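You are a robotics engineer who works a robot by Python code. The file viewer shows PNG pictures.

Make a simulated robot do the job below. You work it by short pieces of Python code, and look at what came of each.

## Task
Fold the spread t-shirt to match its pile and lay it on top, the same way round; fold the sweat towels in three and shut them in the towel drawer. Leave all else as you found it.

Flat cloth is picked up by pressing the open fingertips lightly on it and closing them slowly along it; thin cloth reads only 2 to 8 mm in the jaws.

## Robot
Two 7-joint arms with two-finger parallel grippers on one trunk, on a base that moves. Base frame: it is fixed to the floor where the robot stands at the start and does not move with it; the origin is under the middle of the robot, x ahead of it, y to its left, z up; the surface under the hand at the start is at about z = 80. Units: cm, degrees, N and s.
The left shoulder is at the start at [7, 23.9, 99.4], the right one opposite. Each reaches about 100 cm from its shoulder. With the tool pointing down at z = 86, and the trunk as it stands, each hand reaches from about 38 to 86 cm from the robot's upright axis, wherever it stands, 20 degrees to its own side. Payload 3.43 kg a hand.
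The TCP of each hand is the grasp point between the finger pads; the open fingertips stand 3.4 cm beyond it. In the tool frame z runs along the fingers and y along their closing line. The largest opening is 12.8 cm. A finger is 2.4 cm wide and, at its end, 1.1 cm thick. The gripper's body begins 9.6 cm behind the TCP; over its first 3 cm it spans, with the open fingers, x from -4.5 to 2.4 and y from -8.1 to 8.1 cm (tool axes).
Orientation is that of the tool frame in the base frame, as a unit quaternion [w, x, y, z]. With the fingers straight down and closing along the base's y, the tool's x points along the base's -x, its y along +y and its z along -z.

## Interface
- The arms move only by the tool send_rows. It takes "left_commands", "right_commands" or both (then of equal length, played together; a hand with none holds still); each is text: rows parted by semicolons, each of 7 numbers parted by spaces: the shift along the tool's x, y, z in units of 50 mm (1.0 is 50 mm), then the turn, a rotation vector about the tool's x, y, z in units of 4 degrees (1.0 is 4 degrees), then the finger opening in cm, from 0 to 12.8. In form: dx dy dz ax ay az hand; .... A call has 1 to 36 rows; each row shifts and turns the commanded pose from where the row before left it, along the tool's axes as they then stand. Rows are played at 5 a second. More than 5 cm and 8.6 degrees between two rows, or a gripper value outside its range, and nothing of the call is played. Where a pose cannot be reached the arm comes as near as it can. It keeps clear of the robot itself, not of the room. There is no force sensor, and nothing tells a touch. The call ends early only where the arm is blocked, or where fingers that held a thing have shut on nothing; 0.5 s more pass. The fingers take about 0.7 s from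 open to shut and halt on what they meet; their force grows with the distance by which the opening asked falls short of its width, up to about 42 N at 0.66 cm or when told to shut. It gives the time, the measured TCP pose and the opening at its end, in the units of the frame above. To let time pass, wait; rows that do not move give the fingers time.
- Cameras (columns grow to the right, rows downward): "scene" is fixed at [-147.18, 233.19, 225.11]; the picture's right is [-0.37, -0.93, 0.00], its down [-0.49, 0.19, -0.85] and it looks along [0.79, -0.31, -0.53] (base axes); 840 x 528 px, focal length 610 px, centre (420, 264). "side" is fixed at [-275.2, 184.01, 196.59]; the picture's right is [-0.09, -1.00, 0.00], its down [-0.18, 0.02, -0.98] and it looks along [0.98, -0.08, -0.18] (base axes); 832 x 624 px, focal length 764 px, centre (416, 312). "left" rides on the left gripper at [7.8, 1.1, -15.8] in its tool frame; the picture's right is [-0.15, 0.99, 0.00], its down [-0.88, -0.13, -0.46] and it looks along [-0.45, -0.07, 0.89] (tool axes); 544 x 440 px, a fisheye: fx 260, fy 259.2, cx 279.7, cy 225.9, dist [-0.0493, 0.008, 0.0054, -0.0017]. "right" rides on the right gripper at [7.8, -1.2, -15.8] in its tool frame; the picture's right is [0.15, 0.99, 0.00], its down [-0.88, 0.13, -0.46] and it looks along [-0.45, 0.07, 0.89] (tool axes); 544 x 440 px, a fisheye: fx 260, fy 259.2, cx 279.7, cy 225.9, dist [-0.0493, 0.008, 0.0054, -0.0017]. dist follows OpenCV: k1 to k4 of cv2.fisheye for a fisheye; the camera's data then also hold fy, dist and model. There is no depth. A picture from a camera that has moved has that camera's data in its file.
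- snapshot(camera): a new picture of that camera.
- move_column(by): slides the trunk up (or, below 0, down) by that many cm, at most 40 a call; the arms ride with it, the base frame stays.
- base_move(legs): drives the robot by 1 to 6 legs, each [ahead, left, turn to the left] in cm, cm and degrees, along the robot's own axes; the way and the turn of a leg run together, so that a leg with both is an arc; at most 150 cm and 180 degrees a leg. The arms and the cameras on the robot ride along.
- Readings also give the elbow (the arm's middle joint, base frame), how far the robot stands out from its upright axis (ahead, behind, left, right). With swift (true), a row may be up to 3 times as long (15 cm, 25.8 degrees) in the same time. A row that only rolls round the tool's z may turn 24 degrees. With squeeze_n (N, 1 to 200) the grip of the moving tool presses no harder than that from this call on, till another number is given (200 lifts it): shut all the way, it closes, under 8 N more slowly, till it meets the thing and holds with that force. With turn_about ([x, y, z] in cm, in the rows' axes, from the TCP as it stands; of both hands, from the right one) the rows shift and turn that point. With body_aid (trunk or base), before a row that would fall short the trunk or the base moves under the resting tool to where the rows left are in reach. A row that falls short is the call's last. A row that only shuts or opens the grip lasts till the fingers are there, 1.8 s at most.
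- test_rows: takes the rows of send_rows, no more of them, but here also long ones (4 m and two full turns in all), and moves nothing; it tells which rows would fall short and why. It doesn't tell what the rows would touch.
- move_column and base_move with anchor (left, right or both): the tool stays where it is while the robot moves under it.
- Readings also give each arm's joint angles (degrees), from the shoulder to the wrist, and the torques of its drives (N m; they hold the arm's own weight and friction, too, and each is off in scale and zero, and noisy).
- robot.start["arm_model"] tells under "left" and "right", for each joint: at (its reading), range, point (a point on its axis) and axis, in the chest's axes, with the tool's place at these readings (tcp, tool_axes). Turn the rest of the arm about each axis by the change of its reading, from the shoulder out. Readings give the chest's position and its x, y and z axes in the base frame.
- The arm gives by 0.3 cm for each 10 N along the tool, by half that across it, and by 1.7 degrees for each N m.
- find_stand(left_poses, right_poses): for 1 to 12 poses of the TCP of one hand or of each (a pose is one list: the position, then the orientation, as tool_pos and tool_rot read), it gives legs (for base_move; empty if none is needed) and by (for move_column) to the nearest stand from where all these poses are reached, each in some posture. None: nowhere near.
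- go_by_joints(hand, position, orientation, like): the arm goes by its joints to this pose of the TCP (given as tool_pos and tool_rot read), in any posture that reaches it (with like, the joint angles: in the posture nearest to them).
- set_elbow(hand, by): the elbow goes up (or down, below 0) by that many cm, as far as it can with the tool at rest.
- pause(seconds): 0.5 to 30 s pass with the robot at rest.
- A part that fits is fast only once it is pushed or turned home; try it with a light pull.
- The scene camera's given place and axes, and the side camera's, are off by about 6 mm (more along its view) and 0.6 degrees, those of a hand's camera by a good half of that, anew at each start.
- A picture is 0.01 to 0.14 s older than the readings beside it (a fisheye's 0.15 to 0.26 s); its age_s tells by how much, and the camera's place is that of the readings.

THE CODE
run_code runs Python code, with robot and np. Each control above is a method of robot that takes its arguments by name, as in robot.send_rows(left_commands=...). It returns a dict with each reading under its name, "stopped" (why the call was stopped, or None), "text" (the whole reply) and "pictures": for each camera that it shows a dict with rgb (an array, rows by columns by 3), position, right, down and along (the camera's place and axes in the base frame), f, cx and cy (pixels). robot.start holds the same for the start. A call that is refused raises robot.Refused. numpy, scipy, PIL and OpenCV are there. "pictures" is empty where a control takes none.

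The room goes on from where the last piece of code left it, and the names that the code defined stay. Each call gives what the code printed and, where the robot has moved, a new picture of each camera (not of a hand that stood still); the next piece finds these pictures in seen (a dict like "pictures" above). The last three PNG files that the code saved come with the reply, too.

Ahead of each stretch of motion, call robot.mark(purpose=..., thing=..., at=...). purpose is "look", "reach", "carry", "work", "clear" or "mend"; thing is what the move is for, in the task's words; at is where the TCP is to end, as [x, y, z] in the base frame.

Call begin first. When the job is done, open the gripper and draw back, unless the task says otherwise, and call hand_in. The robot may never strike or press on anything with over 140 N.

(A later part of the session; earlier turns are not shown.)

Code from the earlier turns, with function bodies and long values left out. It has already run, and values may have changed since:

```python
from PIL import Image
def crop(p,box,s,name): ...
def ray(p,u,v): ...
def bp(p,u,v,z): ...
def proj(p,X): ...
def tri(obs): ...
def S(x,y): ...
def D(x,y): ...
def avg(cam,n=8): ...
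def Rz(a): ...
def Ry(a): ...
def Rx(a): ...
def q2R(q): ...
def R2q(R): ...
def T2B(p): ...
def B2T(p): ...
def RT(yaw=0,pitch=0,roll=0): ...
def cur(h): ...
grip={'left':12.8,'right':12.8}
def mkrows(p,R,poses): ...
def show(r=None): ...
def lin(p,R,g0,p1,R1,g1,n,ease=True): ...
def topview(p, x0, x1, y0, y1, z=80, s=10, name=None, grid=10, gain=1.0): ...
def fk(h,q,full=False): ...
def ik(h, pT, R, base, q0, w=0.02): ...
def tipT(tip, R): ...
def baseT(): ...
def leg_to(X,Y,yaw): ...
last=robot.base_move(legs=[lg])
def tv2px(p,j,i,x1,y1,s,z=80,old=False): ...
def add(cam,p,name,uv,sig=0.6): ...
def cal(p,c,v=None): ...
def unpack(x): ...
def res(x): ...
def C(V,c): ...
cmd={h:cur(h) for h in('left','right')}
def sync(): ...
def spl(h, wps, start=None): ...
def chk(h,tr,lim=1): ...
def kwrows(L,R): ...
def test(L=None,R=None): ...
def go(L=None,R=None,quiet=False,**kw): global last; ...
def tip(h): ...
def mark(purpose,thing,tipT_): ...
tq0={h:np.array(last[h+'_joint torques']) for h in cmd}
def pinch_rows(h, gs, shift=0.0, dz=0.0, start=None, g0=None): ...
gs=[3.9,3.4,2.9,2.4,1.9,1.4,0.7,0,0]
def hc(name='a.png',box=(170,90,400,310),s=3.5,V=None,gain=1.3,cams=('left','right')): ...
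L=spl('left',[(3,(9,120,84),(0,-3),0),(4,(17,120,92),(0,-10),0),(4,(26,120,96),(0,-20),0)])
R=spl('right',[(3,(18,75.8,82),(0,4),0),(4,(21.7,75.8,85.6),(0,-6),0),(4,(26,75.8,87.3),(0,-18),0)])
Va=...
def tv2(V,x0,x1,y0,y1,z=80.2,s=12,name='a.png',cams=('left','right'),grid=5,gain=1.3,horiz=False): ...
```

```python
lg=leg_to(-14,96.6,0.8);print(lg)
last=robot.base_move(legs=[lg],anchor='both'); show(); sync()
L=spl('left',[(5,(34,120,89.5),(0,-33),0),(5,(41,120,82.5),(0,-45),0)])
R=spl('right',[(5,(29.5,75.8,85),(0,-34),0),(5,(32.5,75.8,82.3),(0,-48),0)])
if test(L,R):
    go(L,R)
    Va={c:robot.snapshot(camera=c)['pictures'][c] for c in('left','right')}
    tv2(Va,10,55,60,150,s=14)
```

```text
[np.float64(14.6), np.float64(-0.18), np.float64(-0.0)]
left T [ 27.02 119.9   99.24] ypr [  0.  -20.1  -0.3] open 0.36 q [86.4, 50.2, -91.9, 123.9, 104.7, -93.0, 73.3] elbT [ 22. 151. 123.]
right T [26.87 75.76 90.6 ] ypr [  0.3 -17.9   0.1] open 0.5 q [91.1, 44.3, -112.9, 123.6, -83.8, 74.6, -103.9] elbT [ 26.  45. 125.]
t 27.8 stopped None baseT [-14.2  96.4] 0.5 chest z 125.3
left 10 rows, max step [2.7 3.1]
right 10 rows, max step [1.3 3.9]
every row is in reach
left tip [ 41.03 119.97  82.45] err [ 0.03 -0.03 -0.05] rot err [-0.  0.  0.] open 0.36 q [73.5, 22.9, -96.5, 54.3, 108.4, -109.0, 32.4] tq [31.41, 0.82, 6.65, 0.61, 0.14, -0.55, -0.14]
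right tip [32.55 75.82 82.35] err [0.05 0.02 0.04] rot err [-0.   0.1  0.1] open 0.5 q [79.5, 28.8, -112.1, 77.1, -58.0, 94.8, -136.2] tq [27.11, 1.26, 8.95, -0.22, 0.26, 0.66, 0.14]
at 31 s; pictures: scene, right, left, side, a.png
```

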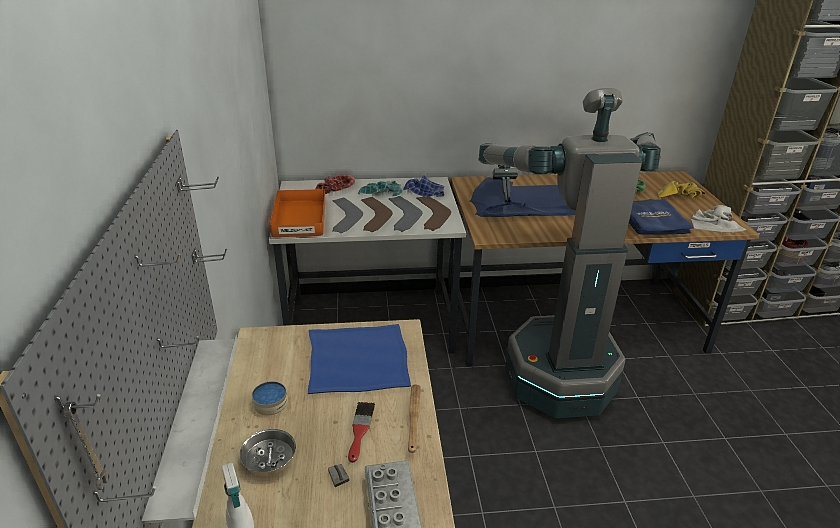

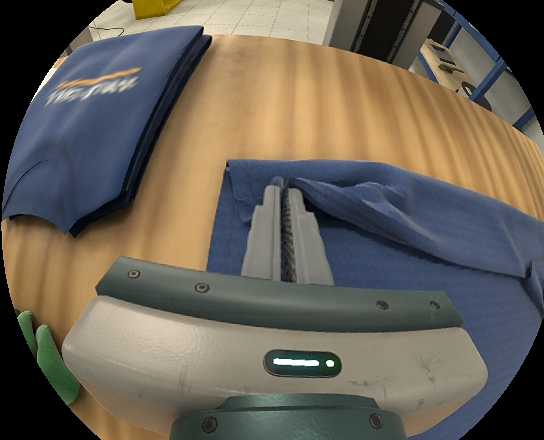

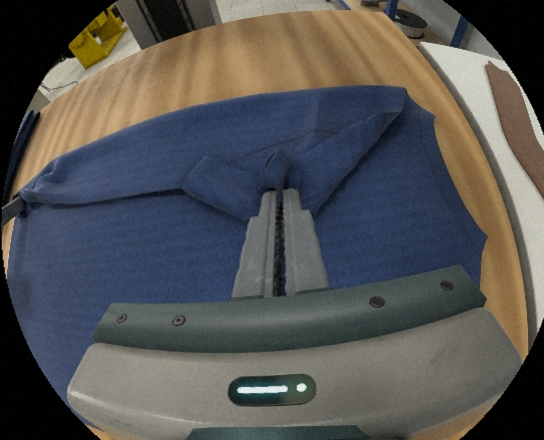

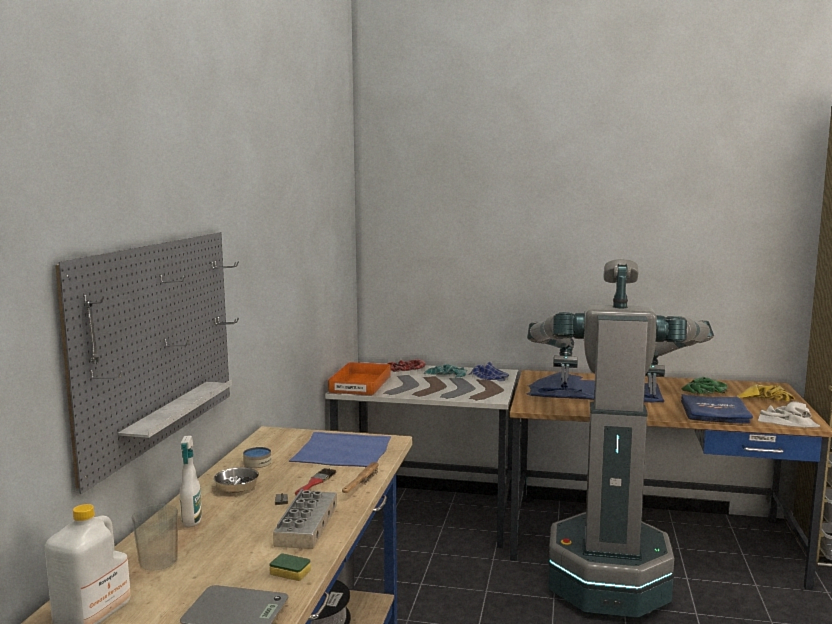

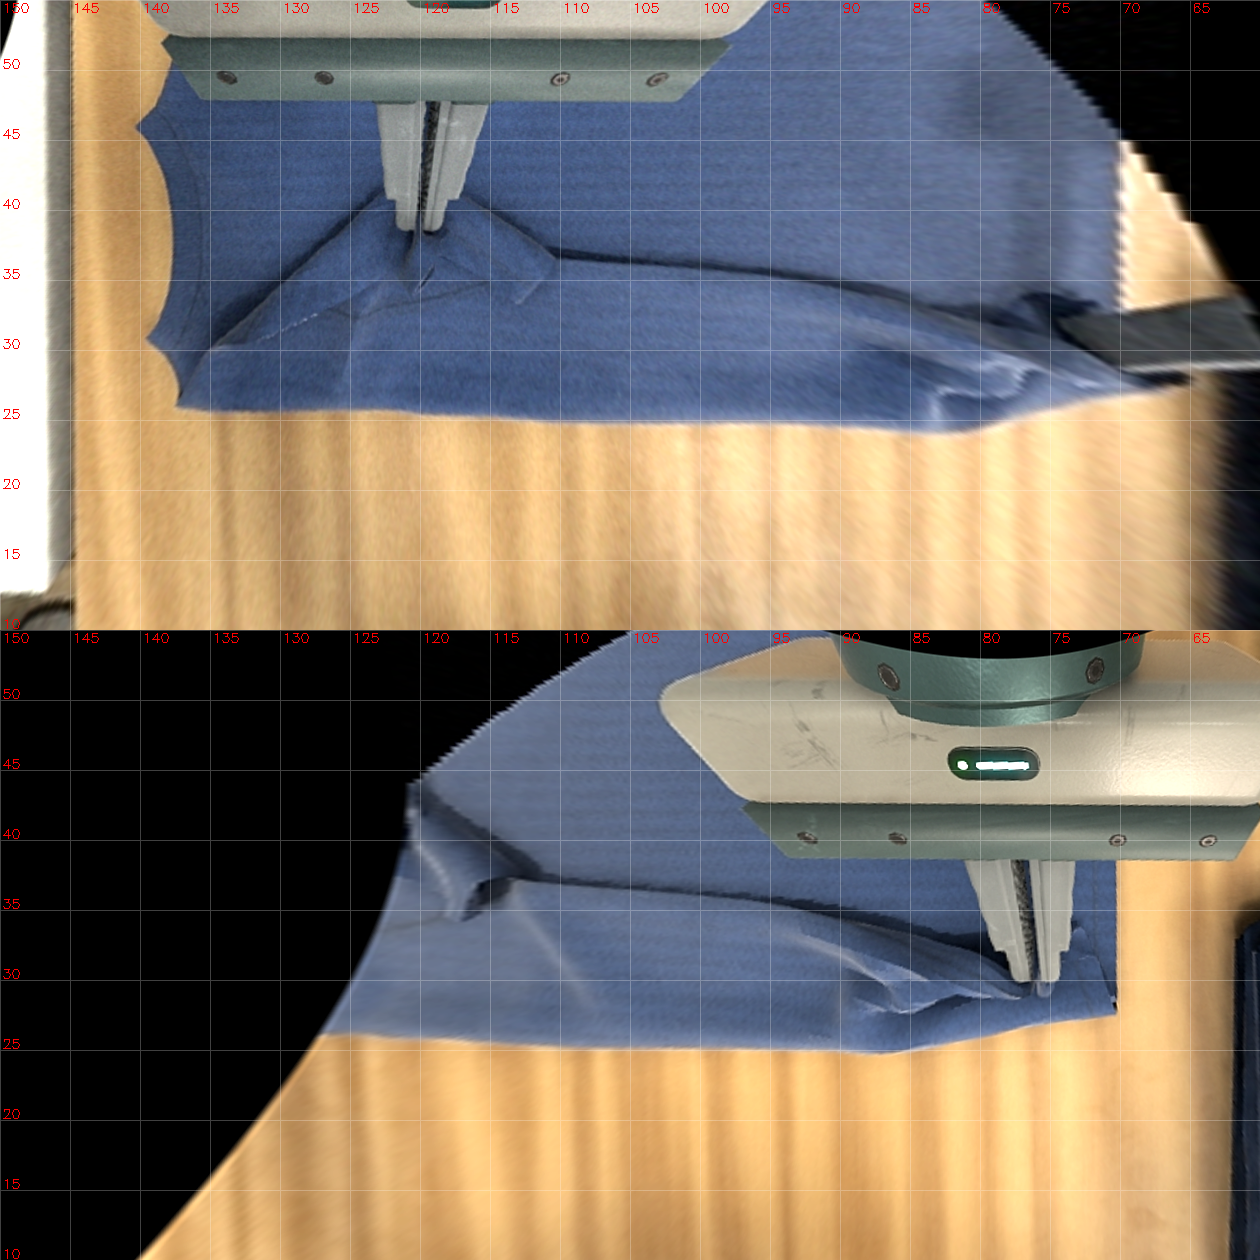

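```python
L=spl('left',[(4,(41.8,120,81.7),(0,-46),0)])
R=spl('right',[(4,(35.2,75.6,81.7),(0,-55),0)])
L+=spl('left',[(3,(42.0,121.6,81.7),(0,-46),4.4),(3,(43.5,121.6,84.5),(0,-40),4.4),(9,(56,122,99),(0,5),4.4)],start=L[-1][:2])
R+=spl('right',[(3,(35.6,73.8,81.7),(0,-55),4.4),(3,(38.5,73.8,84.5),(0,-48),4.4),(9,(52,76,99),(0,0),4.4)],start=R[-1][:2])
if test(L,R):
    go(L[:4],R[:4])
    mark('clear','t-shirt near side',(56,122,99))
    go(L[4:],R[4:])
    Va={c:robot.snapshot(camera=c)['pictures'][c] for c in('left','right')}
    tv2(Va,18,82,60,150,s=12)
```

```text
left 19 rows, max step [2.5 6.2]
right 19 rows, max step [2.6 6.6]
every row is in reach
left tip [ 41.84 120.    81.83] err [0.04 0.01 0.13] rot err [-0.1  0.   0.2] open 0.36 q [72.8, 20.3, -96.7, 47.9, 107.9, -110.4, 28.9] tq [28.77, -0.01, 5.37, -0.41, -0.4, 0.34, -0.17]
right tip [35.21 75.63 81.84] err [0.01 0.02 0.14] rot err [ 0.2 -0.   0.1] open 0.5 q [76.0, 22.3, -111.7, 59.7, -54.9, 104.8, -144.9] tq [27.83, 1.42, 7.29, -1.29, -0.28, 0.25, 0.09]
left tip [ 56.08 122.01  99.01] err [0.08 0.01 0.01] rot err [-0.1  0.1  0.1] open 4.36 q [91.9, 38.2, -91.8, 85.9, 87.8, -85.9, 47.2] tq [28.13, -1.03, 9.4, -0.13, -0.23, 0.1, -0.06]
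right tip [52.07 76.03 98.97] err [ 0.07  0.04 -0.03] rot err [-0.1  0.1  0.1] open 4.4 q [102.1, 34.5, -107.9, 90.9, -80.3, 79.1, -125.5] tq [28.47, -0.7, 10.86, -1.1, -0.23, 0.2, 0.15]
at 36 s; pictures: scene, right, left, side, a.png
```

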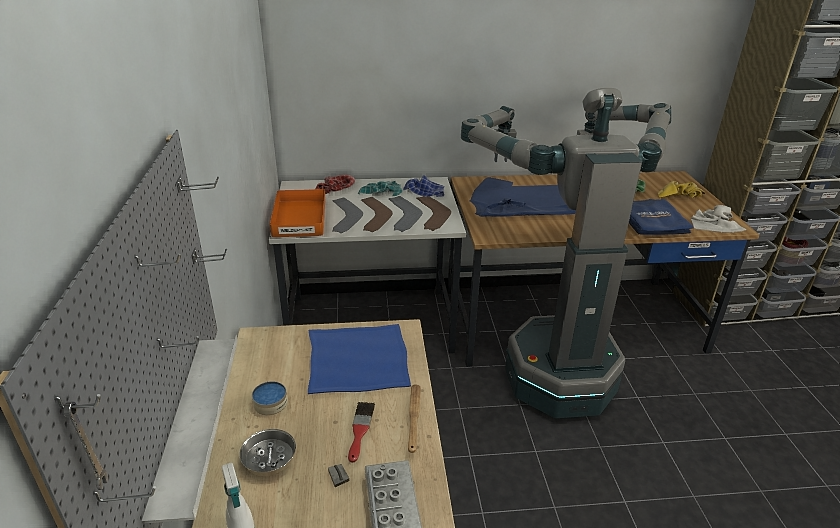

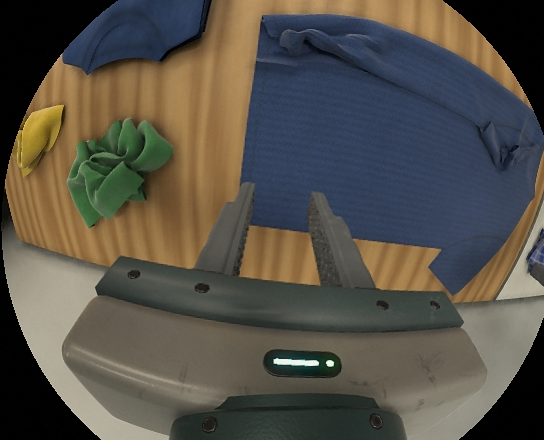

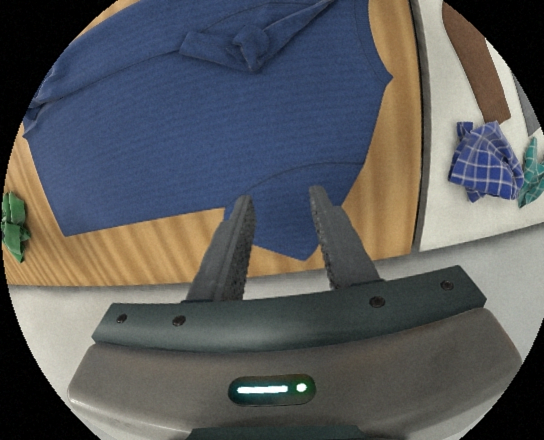

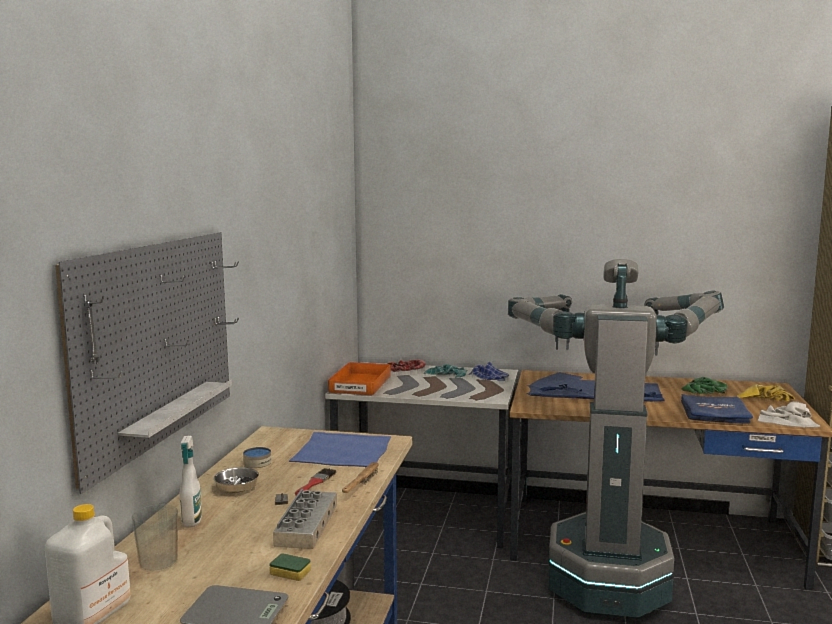

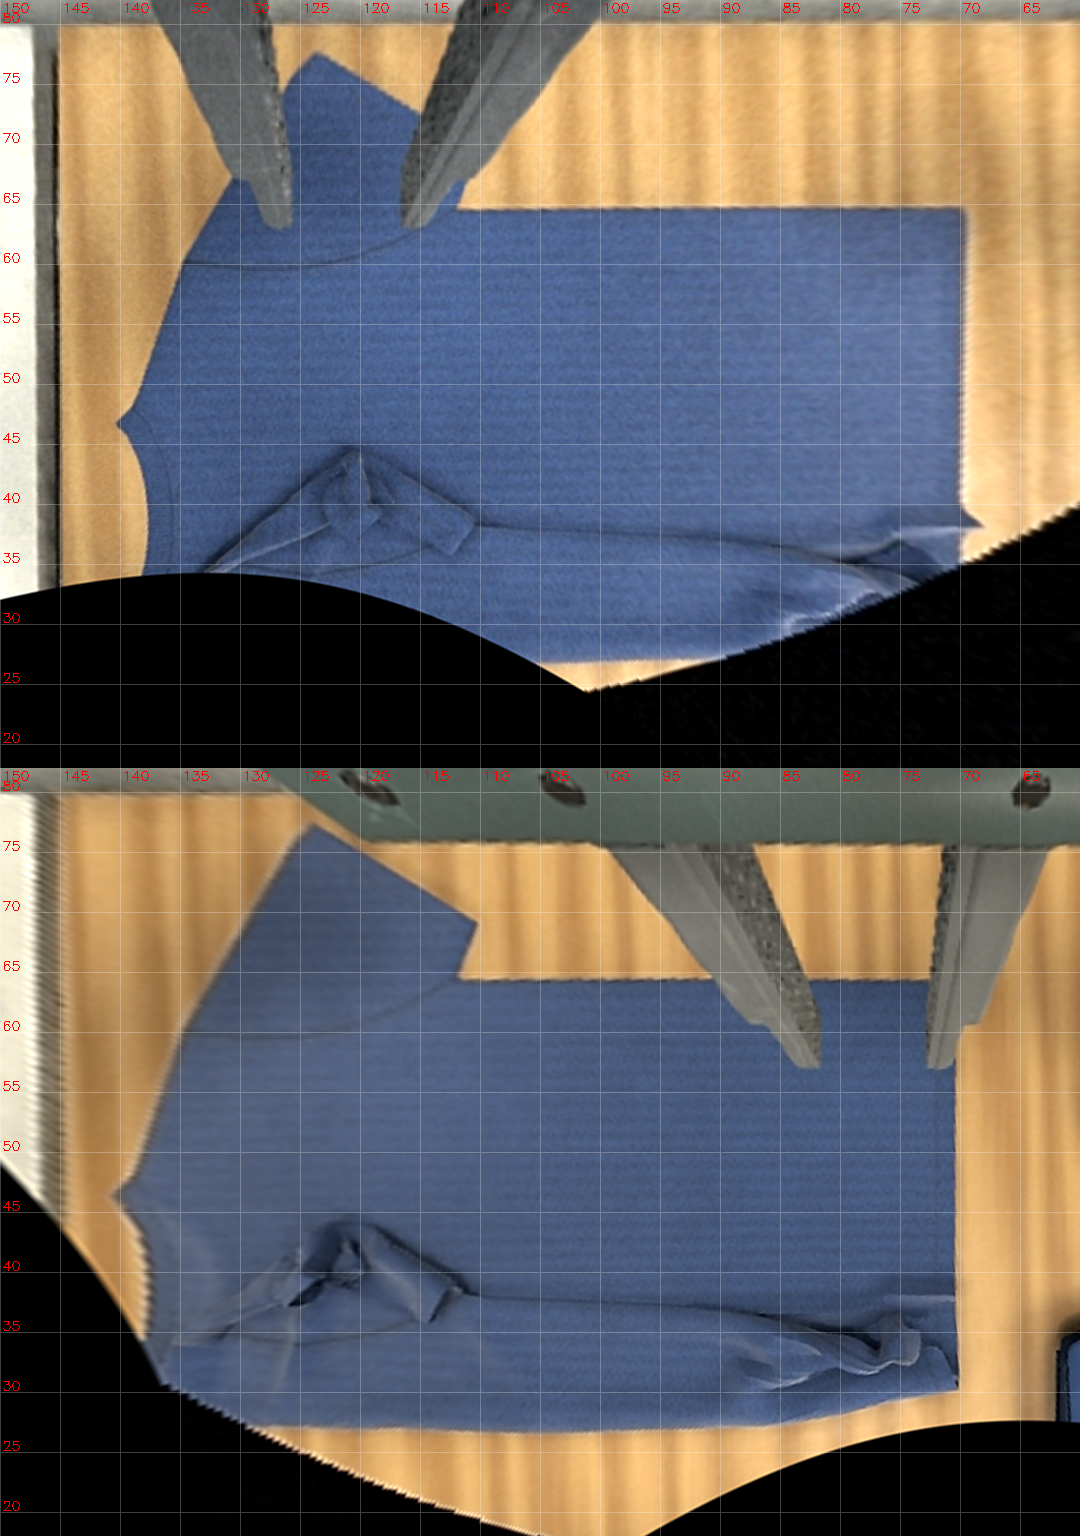

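```python
V4={c:avg(c,4) for c in('left','right','scene')}
def cr(p,box,s,gain=1.5):
    im=Image.fromarray(p['rgb']).crop(box); im=im.resize((int(im.width*s),int(im.height*s)),Image.BICUBIC)
    return np.clip(np.array(im)*gain,0,255).astype(np.uint8)
Image.fromarray(cr(V4['right'],(240,0,440,110),7,1.8)).save('a.png')
Image.fromarray(cr(V4['left'],(160,0,360,110),7,1.8)).save('b.png')
Image.fromarray(cr(V4['right'],(50,100,190,240),7,1.4)).save('c.png')
```

```text
at 36 s; pictures: a.png, b.png, c.png
```

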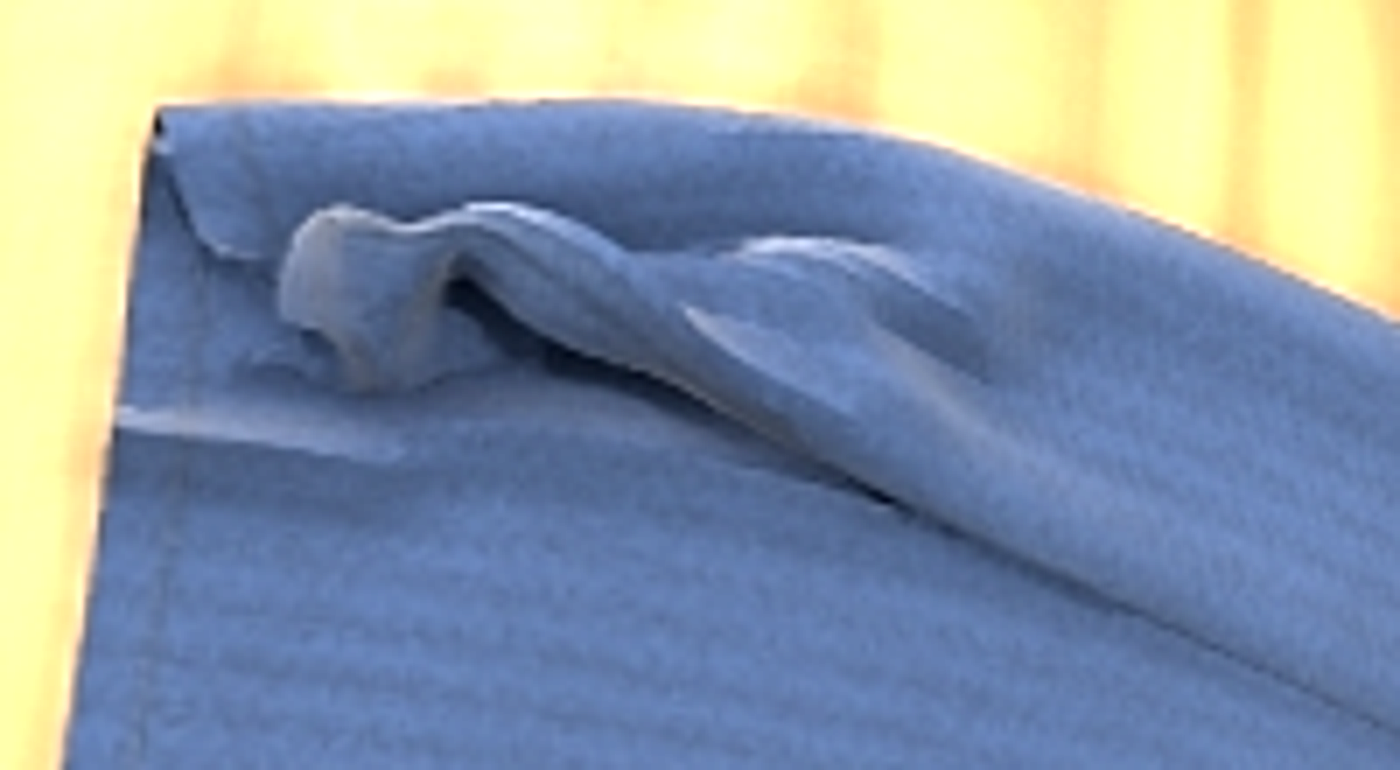

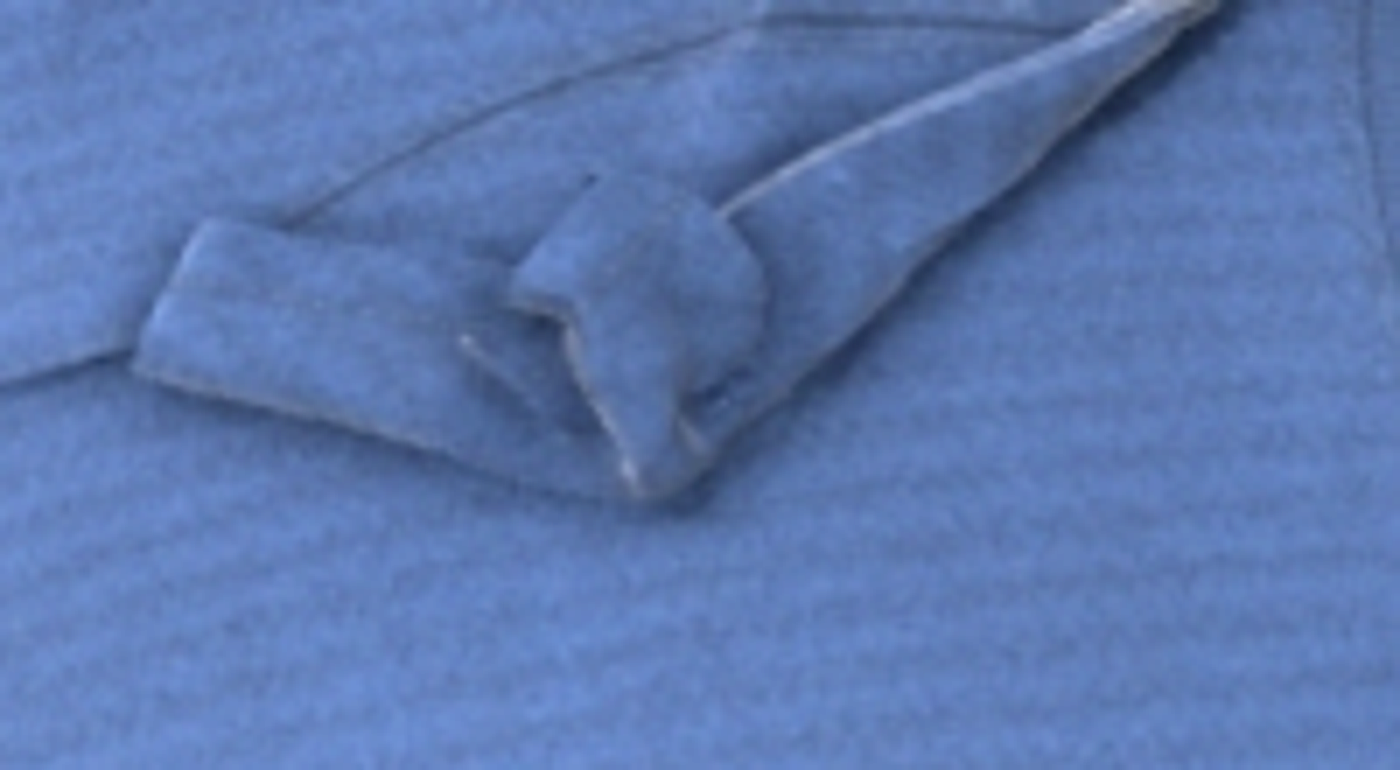

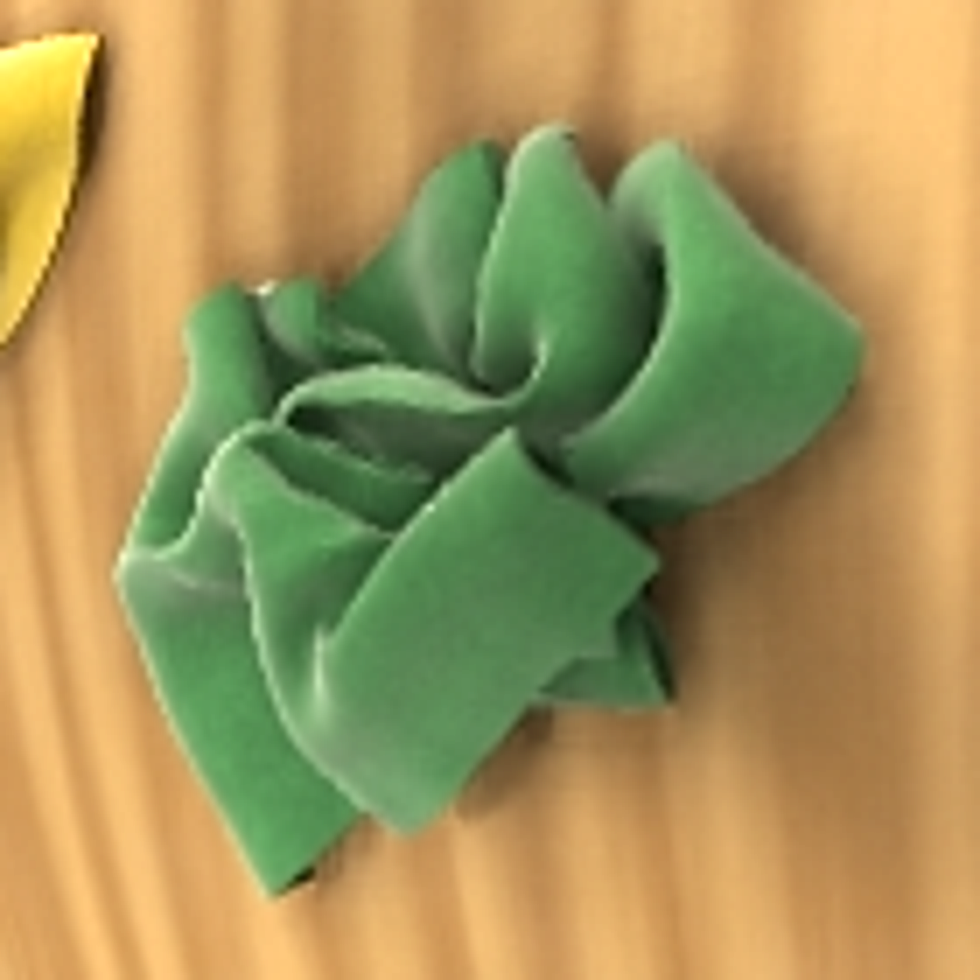

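```python
L=spl('left',[(12,(75.2,122.3,83),(0,30),3.4)])
R=spl('right',[(12,(62.1,72.0,83),(-90,0),3.4)])
print(chk('right',R))
if chk('right',R)[1]>8.5:
    L=spl('left',[(15,(75.2,122.3,83),(0,30),3.4)])
    R=spl('right',[(15,(62.1,72.0,83),(-90,0),3.4)])
if test(L,R):
    mark('reach','t-shirt far sleeve and hem corner',(75.7,122.3,80.4))
    go(L,R)
    Va={c:robot.snapshot(camera=c)['pictures'][c] for c in('left','right')}
    a=topview(C(Va,'left'),62,82,110,134,80.2,30,grid=2,gain=1.3); b=topview(C(Va,'right'),52,72,62,86,80.2,30,grid=2,gain=1.3)
    Image.fromarray(np.hstack([a,b])).save('a.png')
```

```text
[2.1 9.9]
left 15 rows, max step [2.1 2.2]
right 15 rows, max step [1.7 7.9]
every row is in reach
left tip [ 75.35 122.36  82.89] err [ 0.16  0.07 -0.1 ] rot err [-0.1  0.3 -0. ] open 3.46 q [76.2, 24.4, -93.1, 53.0, 67.0, -50.0, 37.5] tq [32.21, 0.41, 7.5, 0.05, -0.33, 0.51, -0.15]
right tip [62.15 72.06 82.96] err [ 0.06  0.05 -0.04] rot err [ 0.2  0.1 -0.1] open 3.5 q [86.9, 24.5, -111.9, 57.7, -79.6, 68.8, -57.3] tq [31.86, 1.36, 8.35, -1.56, -0.26, 0.11, 0.2]
at 40 s; pictures: scene, right, left, side, a.png
```

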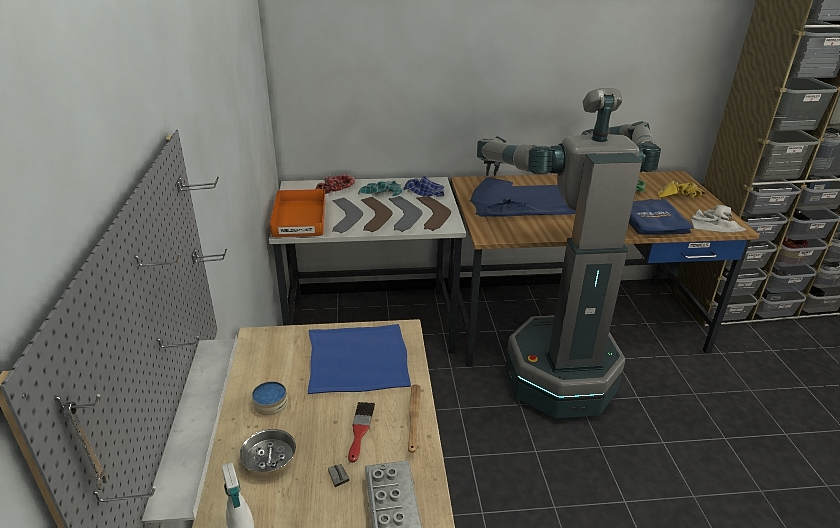

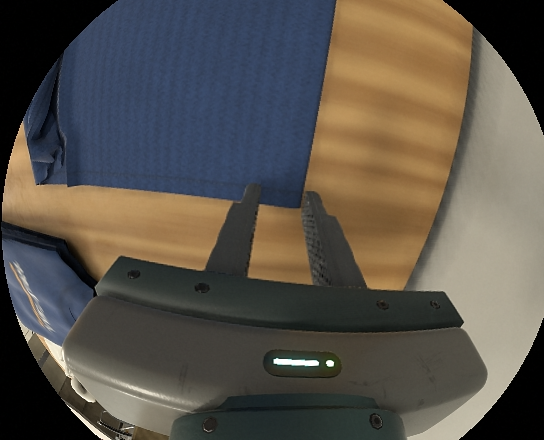

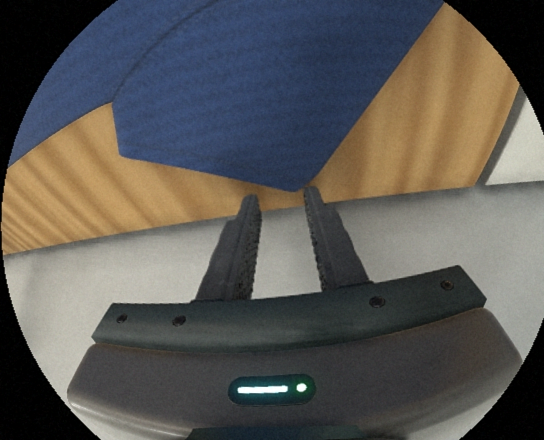

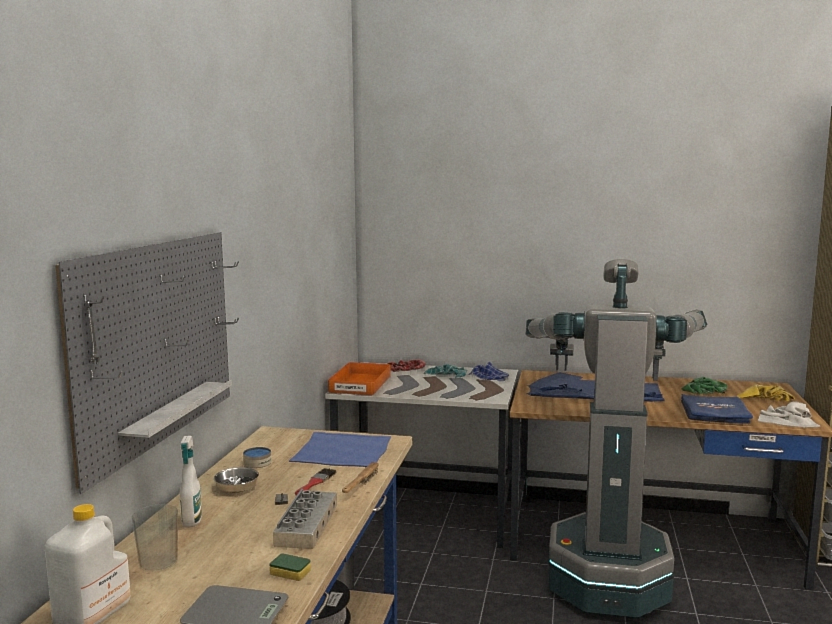

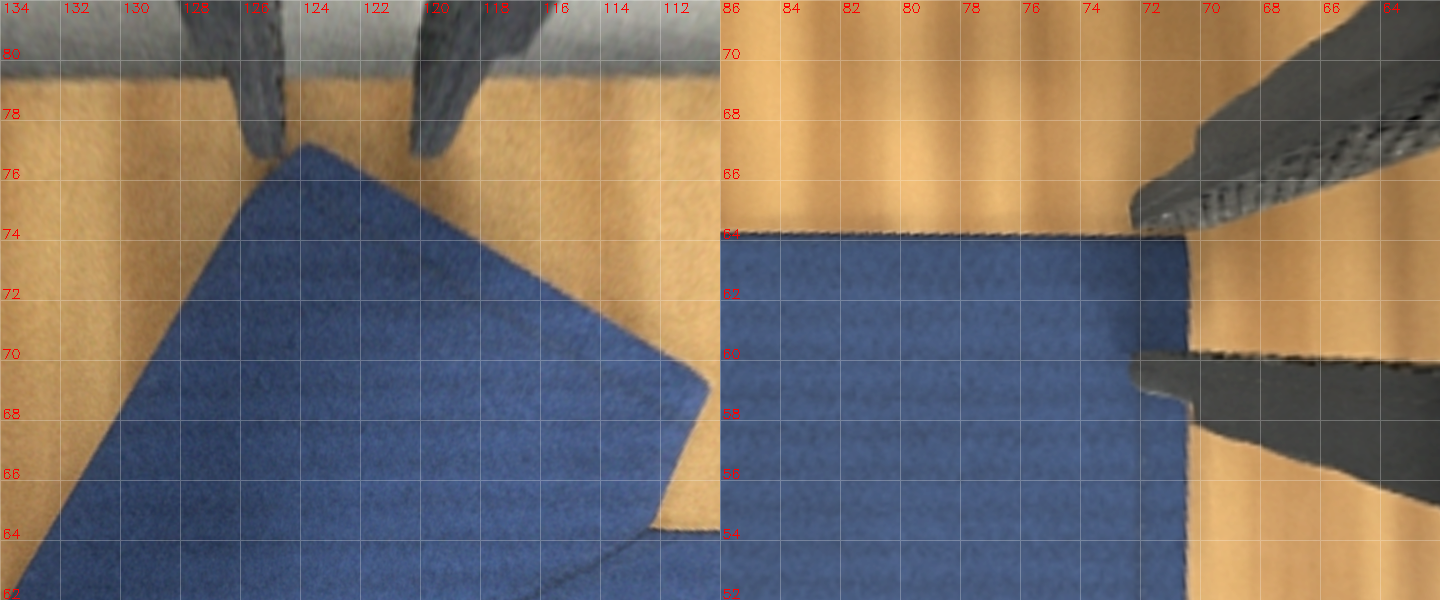

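```python
L=spl('left',[(3,(75.45,122.75,81.2),(0,30),3.4),(2,(75.45,122.75,80.6),(0,30),3.4)])
R=spl('right',[(3,(61.7,71.7,80.6),(-90,0),3.4),(2,(61.7,71.7,79.95),(-90,0),3.4)])
go(L,R)
e=[(cur(h)[0]-cmd[h][0])[2] for h in('left','right')];print(e)
if min(e)>0.1:
    gs=[2.9,2.4,1.9,1.4,0.7,0,0]
    go(pinch_rows('left',gs,-1),pinch_rows('right',gs,-1))
_=hc()
```

```text
left tip [ 75.61 122.76  80.94] err [0.15 0.03 0.34] rot err [-0.3 -0.1 -0.1] open 3.36 q [74.2, 23.2, -92.4, 49.3, 67.0, -47.7, 35.3] tq [27.14, -0.13, 4.51, 0.26, -0.06, -0.15, -0.14]
right tip [61.75 71.74 80.26] err [0.05 0.04 0.31] rot err [-0.1 -0.1 -0.1] open 3.21 q [84.5, 24.1, -112.1, 56.5, -80.6, 66.7, -57.7] tq [27.36, 1.15, 6.58, -0.93, -0.15, -0.11, 0.17]
[np.float64(0.33551362713292576), np.float64(0.3100000000000023)]
left tip [ 75.62 121.4   80.95] err [0.14 0.14 0.34] rot err [-0.  -0.6  0.1] open 0.27 q [74.9, 22.2, -94.6, 50.0, 66.3, -47.4, 38.4] tq [26.62, -1.53, 4.65, 1.81, 0.33, -0.08, -0.04]
right tip [60.46 71.75 80.27] err [0.24 0.07 0.32] rot err [-0.4 -0.3  0. ] open 0.64 q [85.9, 25.7, -114.6, 61.5, -80.8, 64.8, -54.5] tq [25.97, 1.66, 6.54, -0.28, 0.13, 0.59, 0.12]
at 43 s; pictures: scene, right, left, side, a.png
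```

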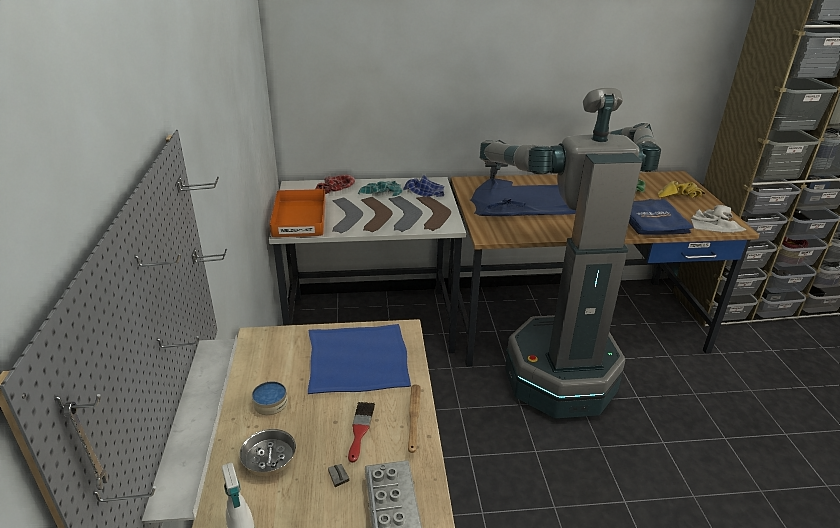

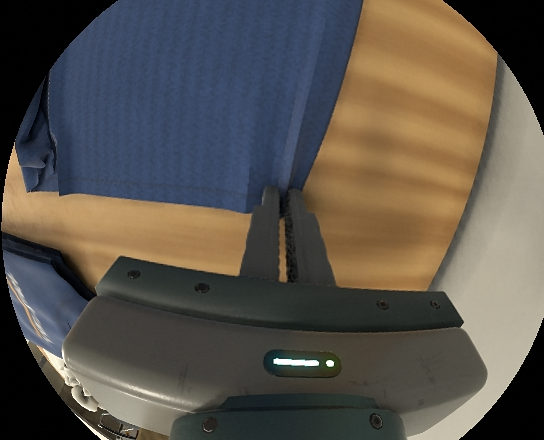

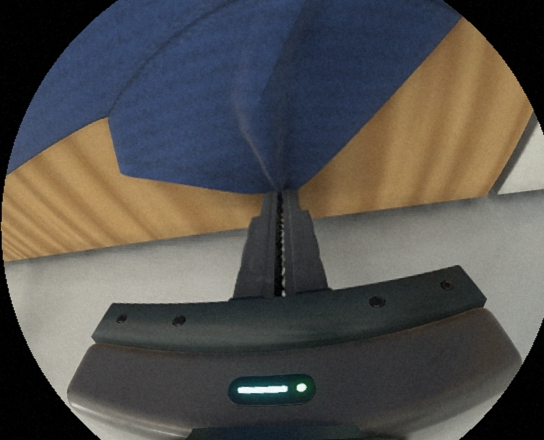

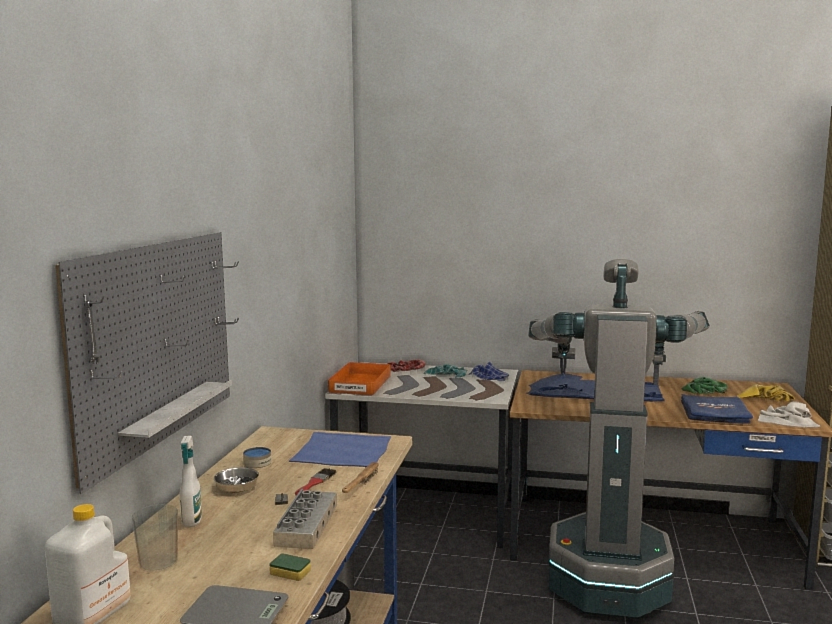

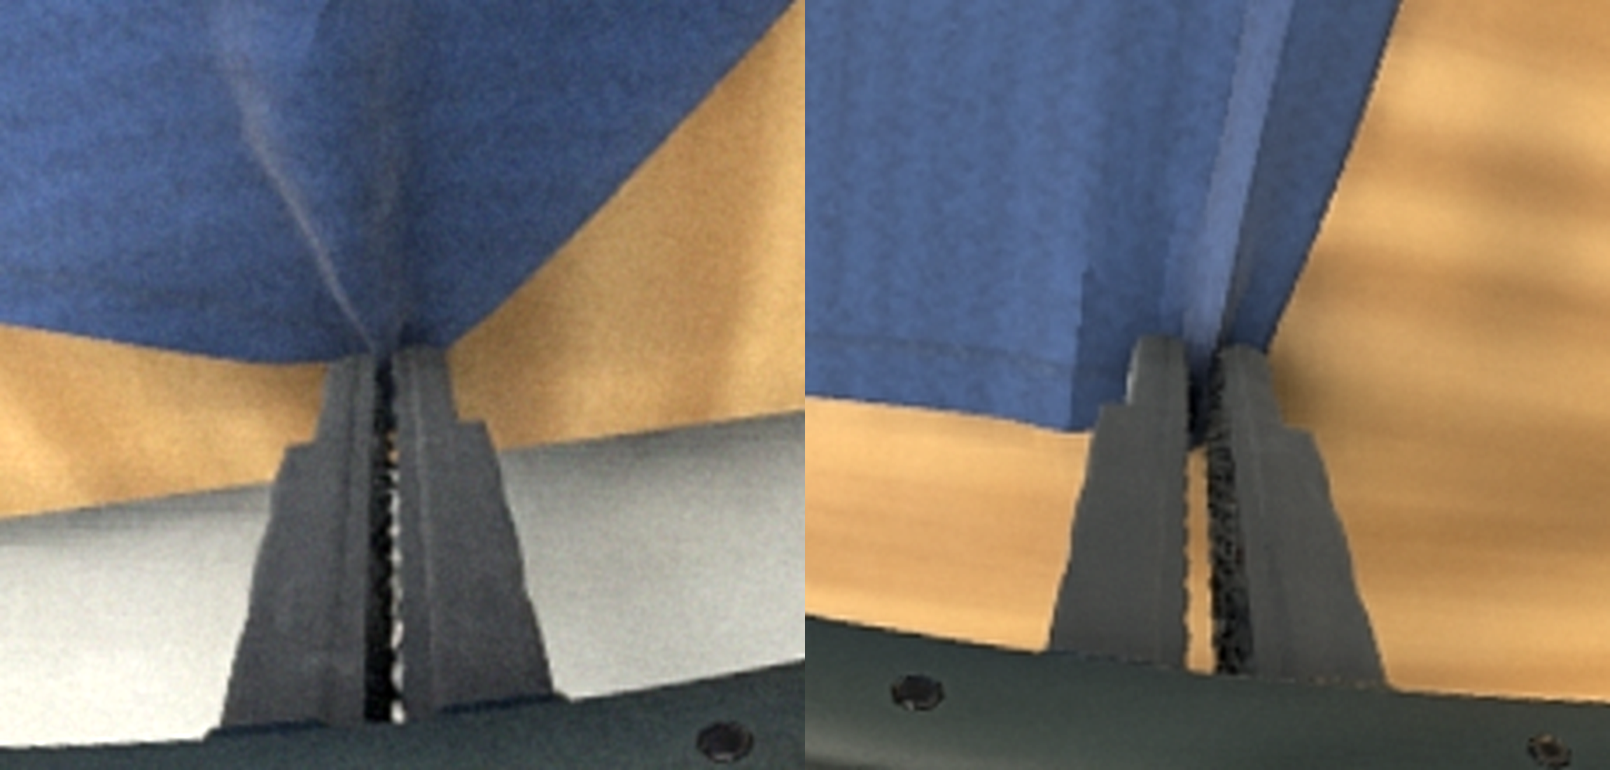

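```python
mark('work','t-shirt far side',(35,121.3,82))
L=spl('left',[(3,(72.5,121.3,83.6),(0,31),0),(4,(63.5,121.3,91),(0,34),0),(4,(53.5,121.3,95.5),(0,38),0),(4,(44,121.3,90),(0,42),0),(4,(37,121.3,83.6),(0,44),0)])
R=spl('right',[(3,(59.4,71.7,81.4),(-90,0,3),0),(4,(56.8,71.7,83.8),(-90,0,12),0),(4,(53.7,71.7,85.3),(-90,0,22),0),(4,(50.6,71.7,84.0),(-90,0,32),0),(4,(48.4,71.7,82.4),(-90,0,38),0)])
if test(L,R):
    go(L,R)
    Va={c:robot.snapshot(camera=c)['pictures'][c] for c in('left','right')}; Va['scene']=avg('scene',3)
    tv2(Va,18,68,60,150,s=12,cams=('right','scene'))
    Image.fromarray(cr(Va['scene'],(450,160,600,240),9,1.4)).save('b.png')
```

```text
left 19 rows, max step [3.2 1.1]
right 19 rows, max step [1.  2.6]
every row is in reach
left tip [ 37.06 121.31  83.57] err [ 0.07  0.01 -0.02] rot err [-0.   0.4  0.2] open 0.27 q [61.4, 55.5, -104.8, 139.2, 5.1, -81.8, 97.3] tq [15.71, 4.19, 5.59, 5.17, -0.72, -0.19, -0.13]
right tip [48.44 71.72 82.44] err [0.04 0.01 0.04] rot err [ 0.2 -0.1 -0.1] open 0.63 q [84.8, 46.8, -122.0, 121.0, -156.8, 63.5, 12.6] tq [21.16, 2.18, 8.81, 2.42, -0.89, 0.29, 0.17]
at 48 s; pictures: scene, right, left, side, a.png, b.png
```

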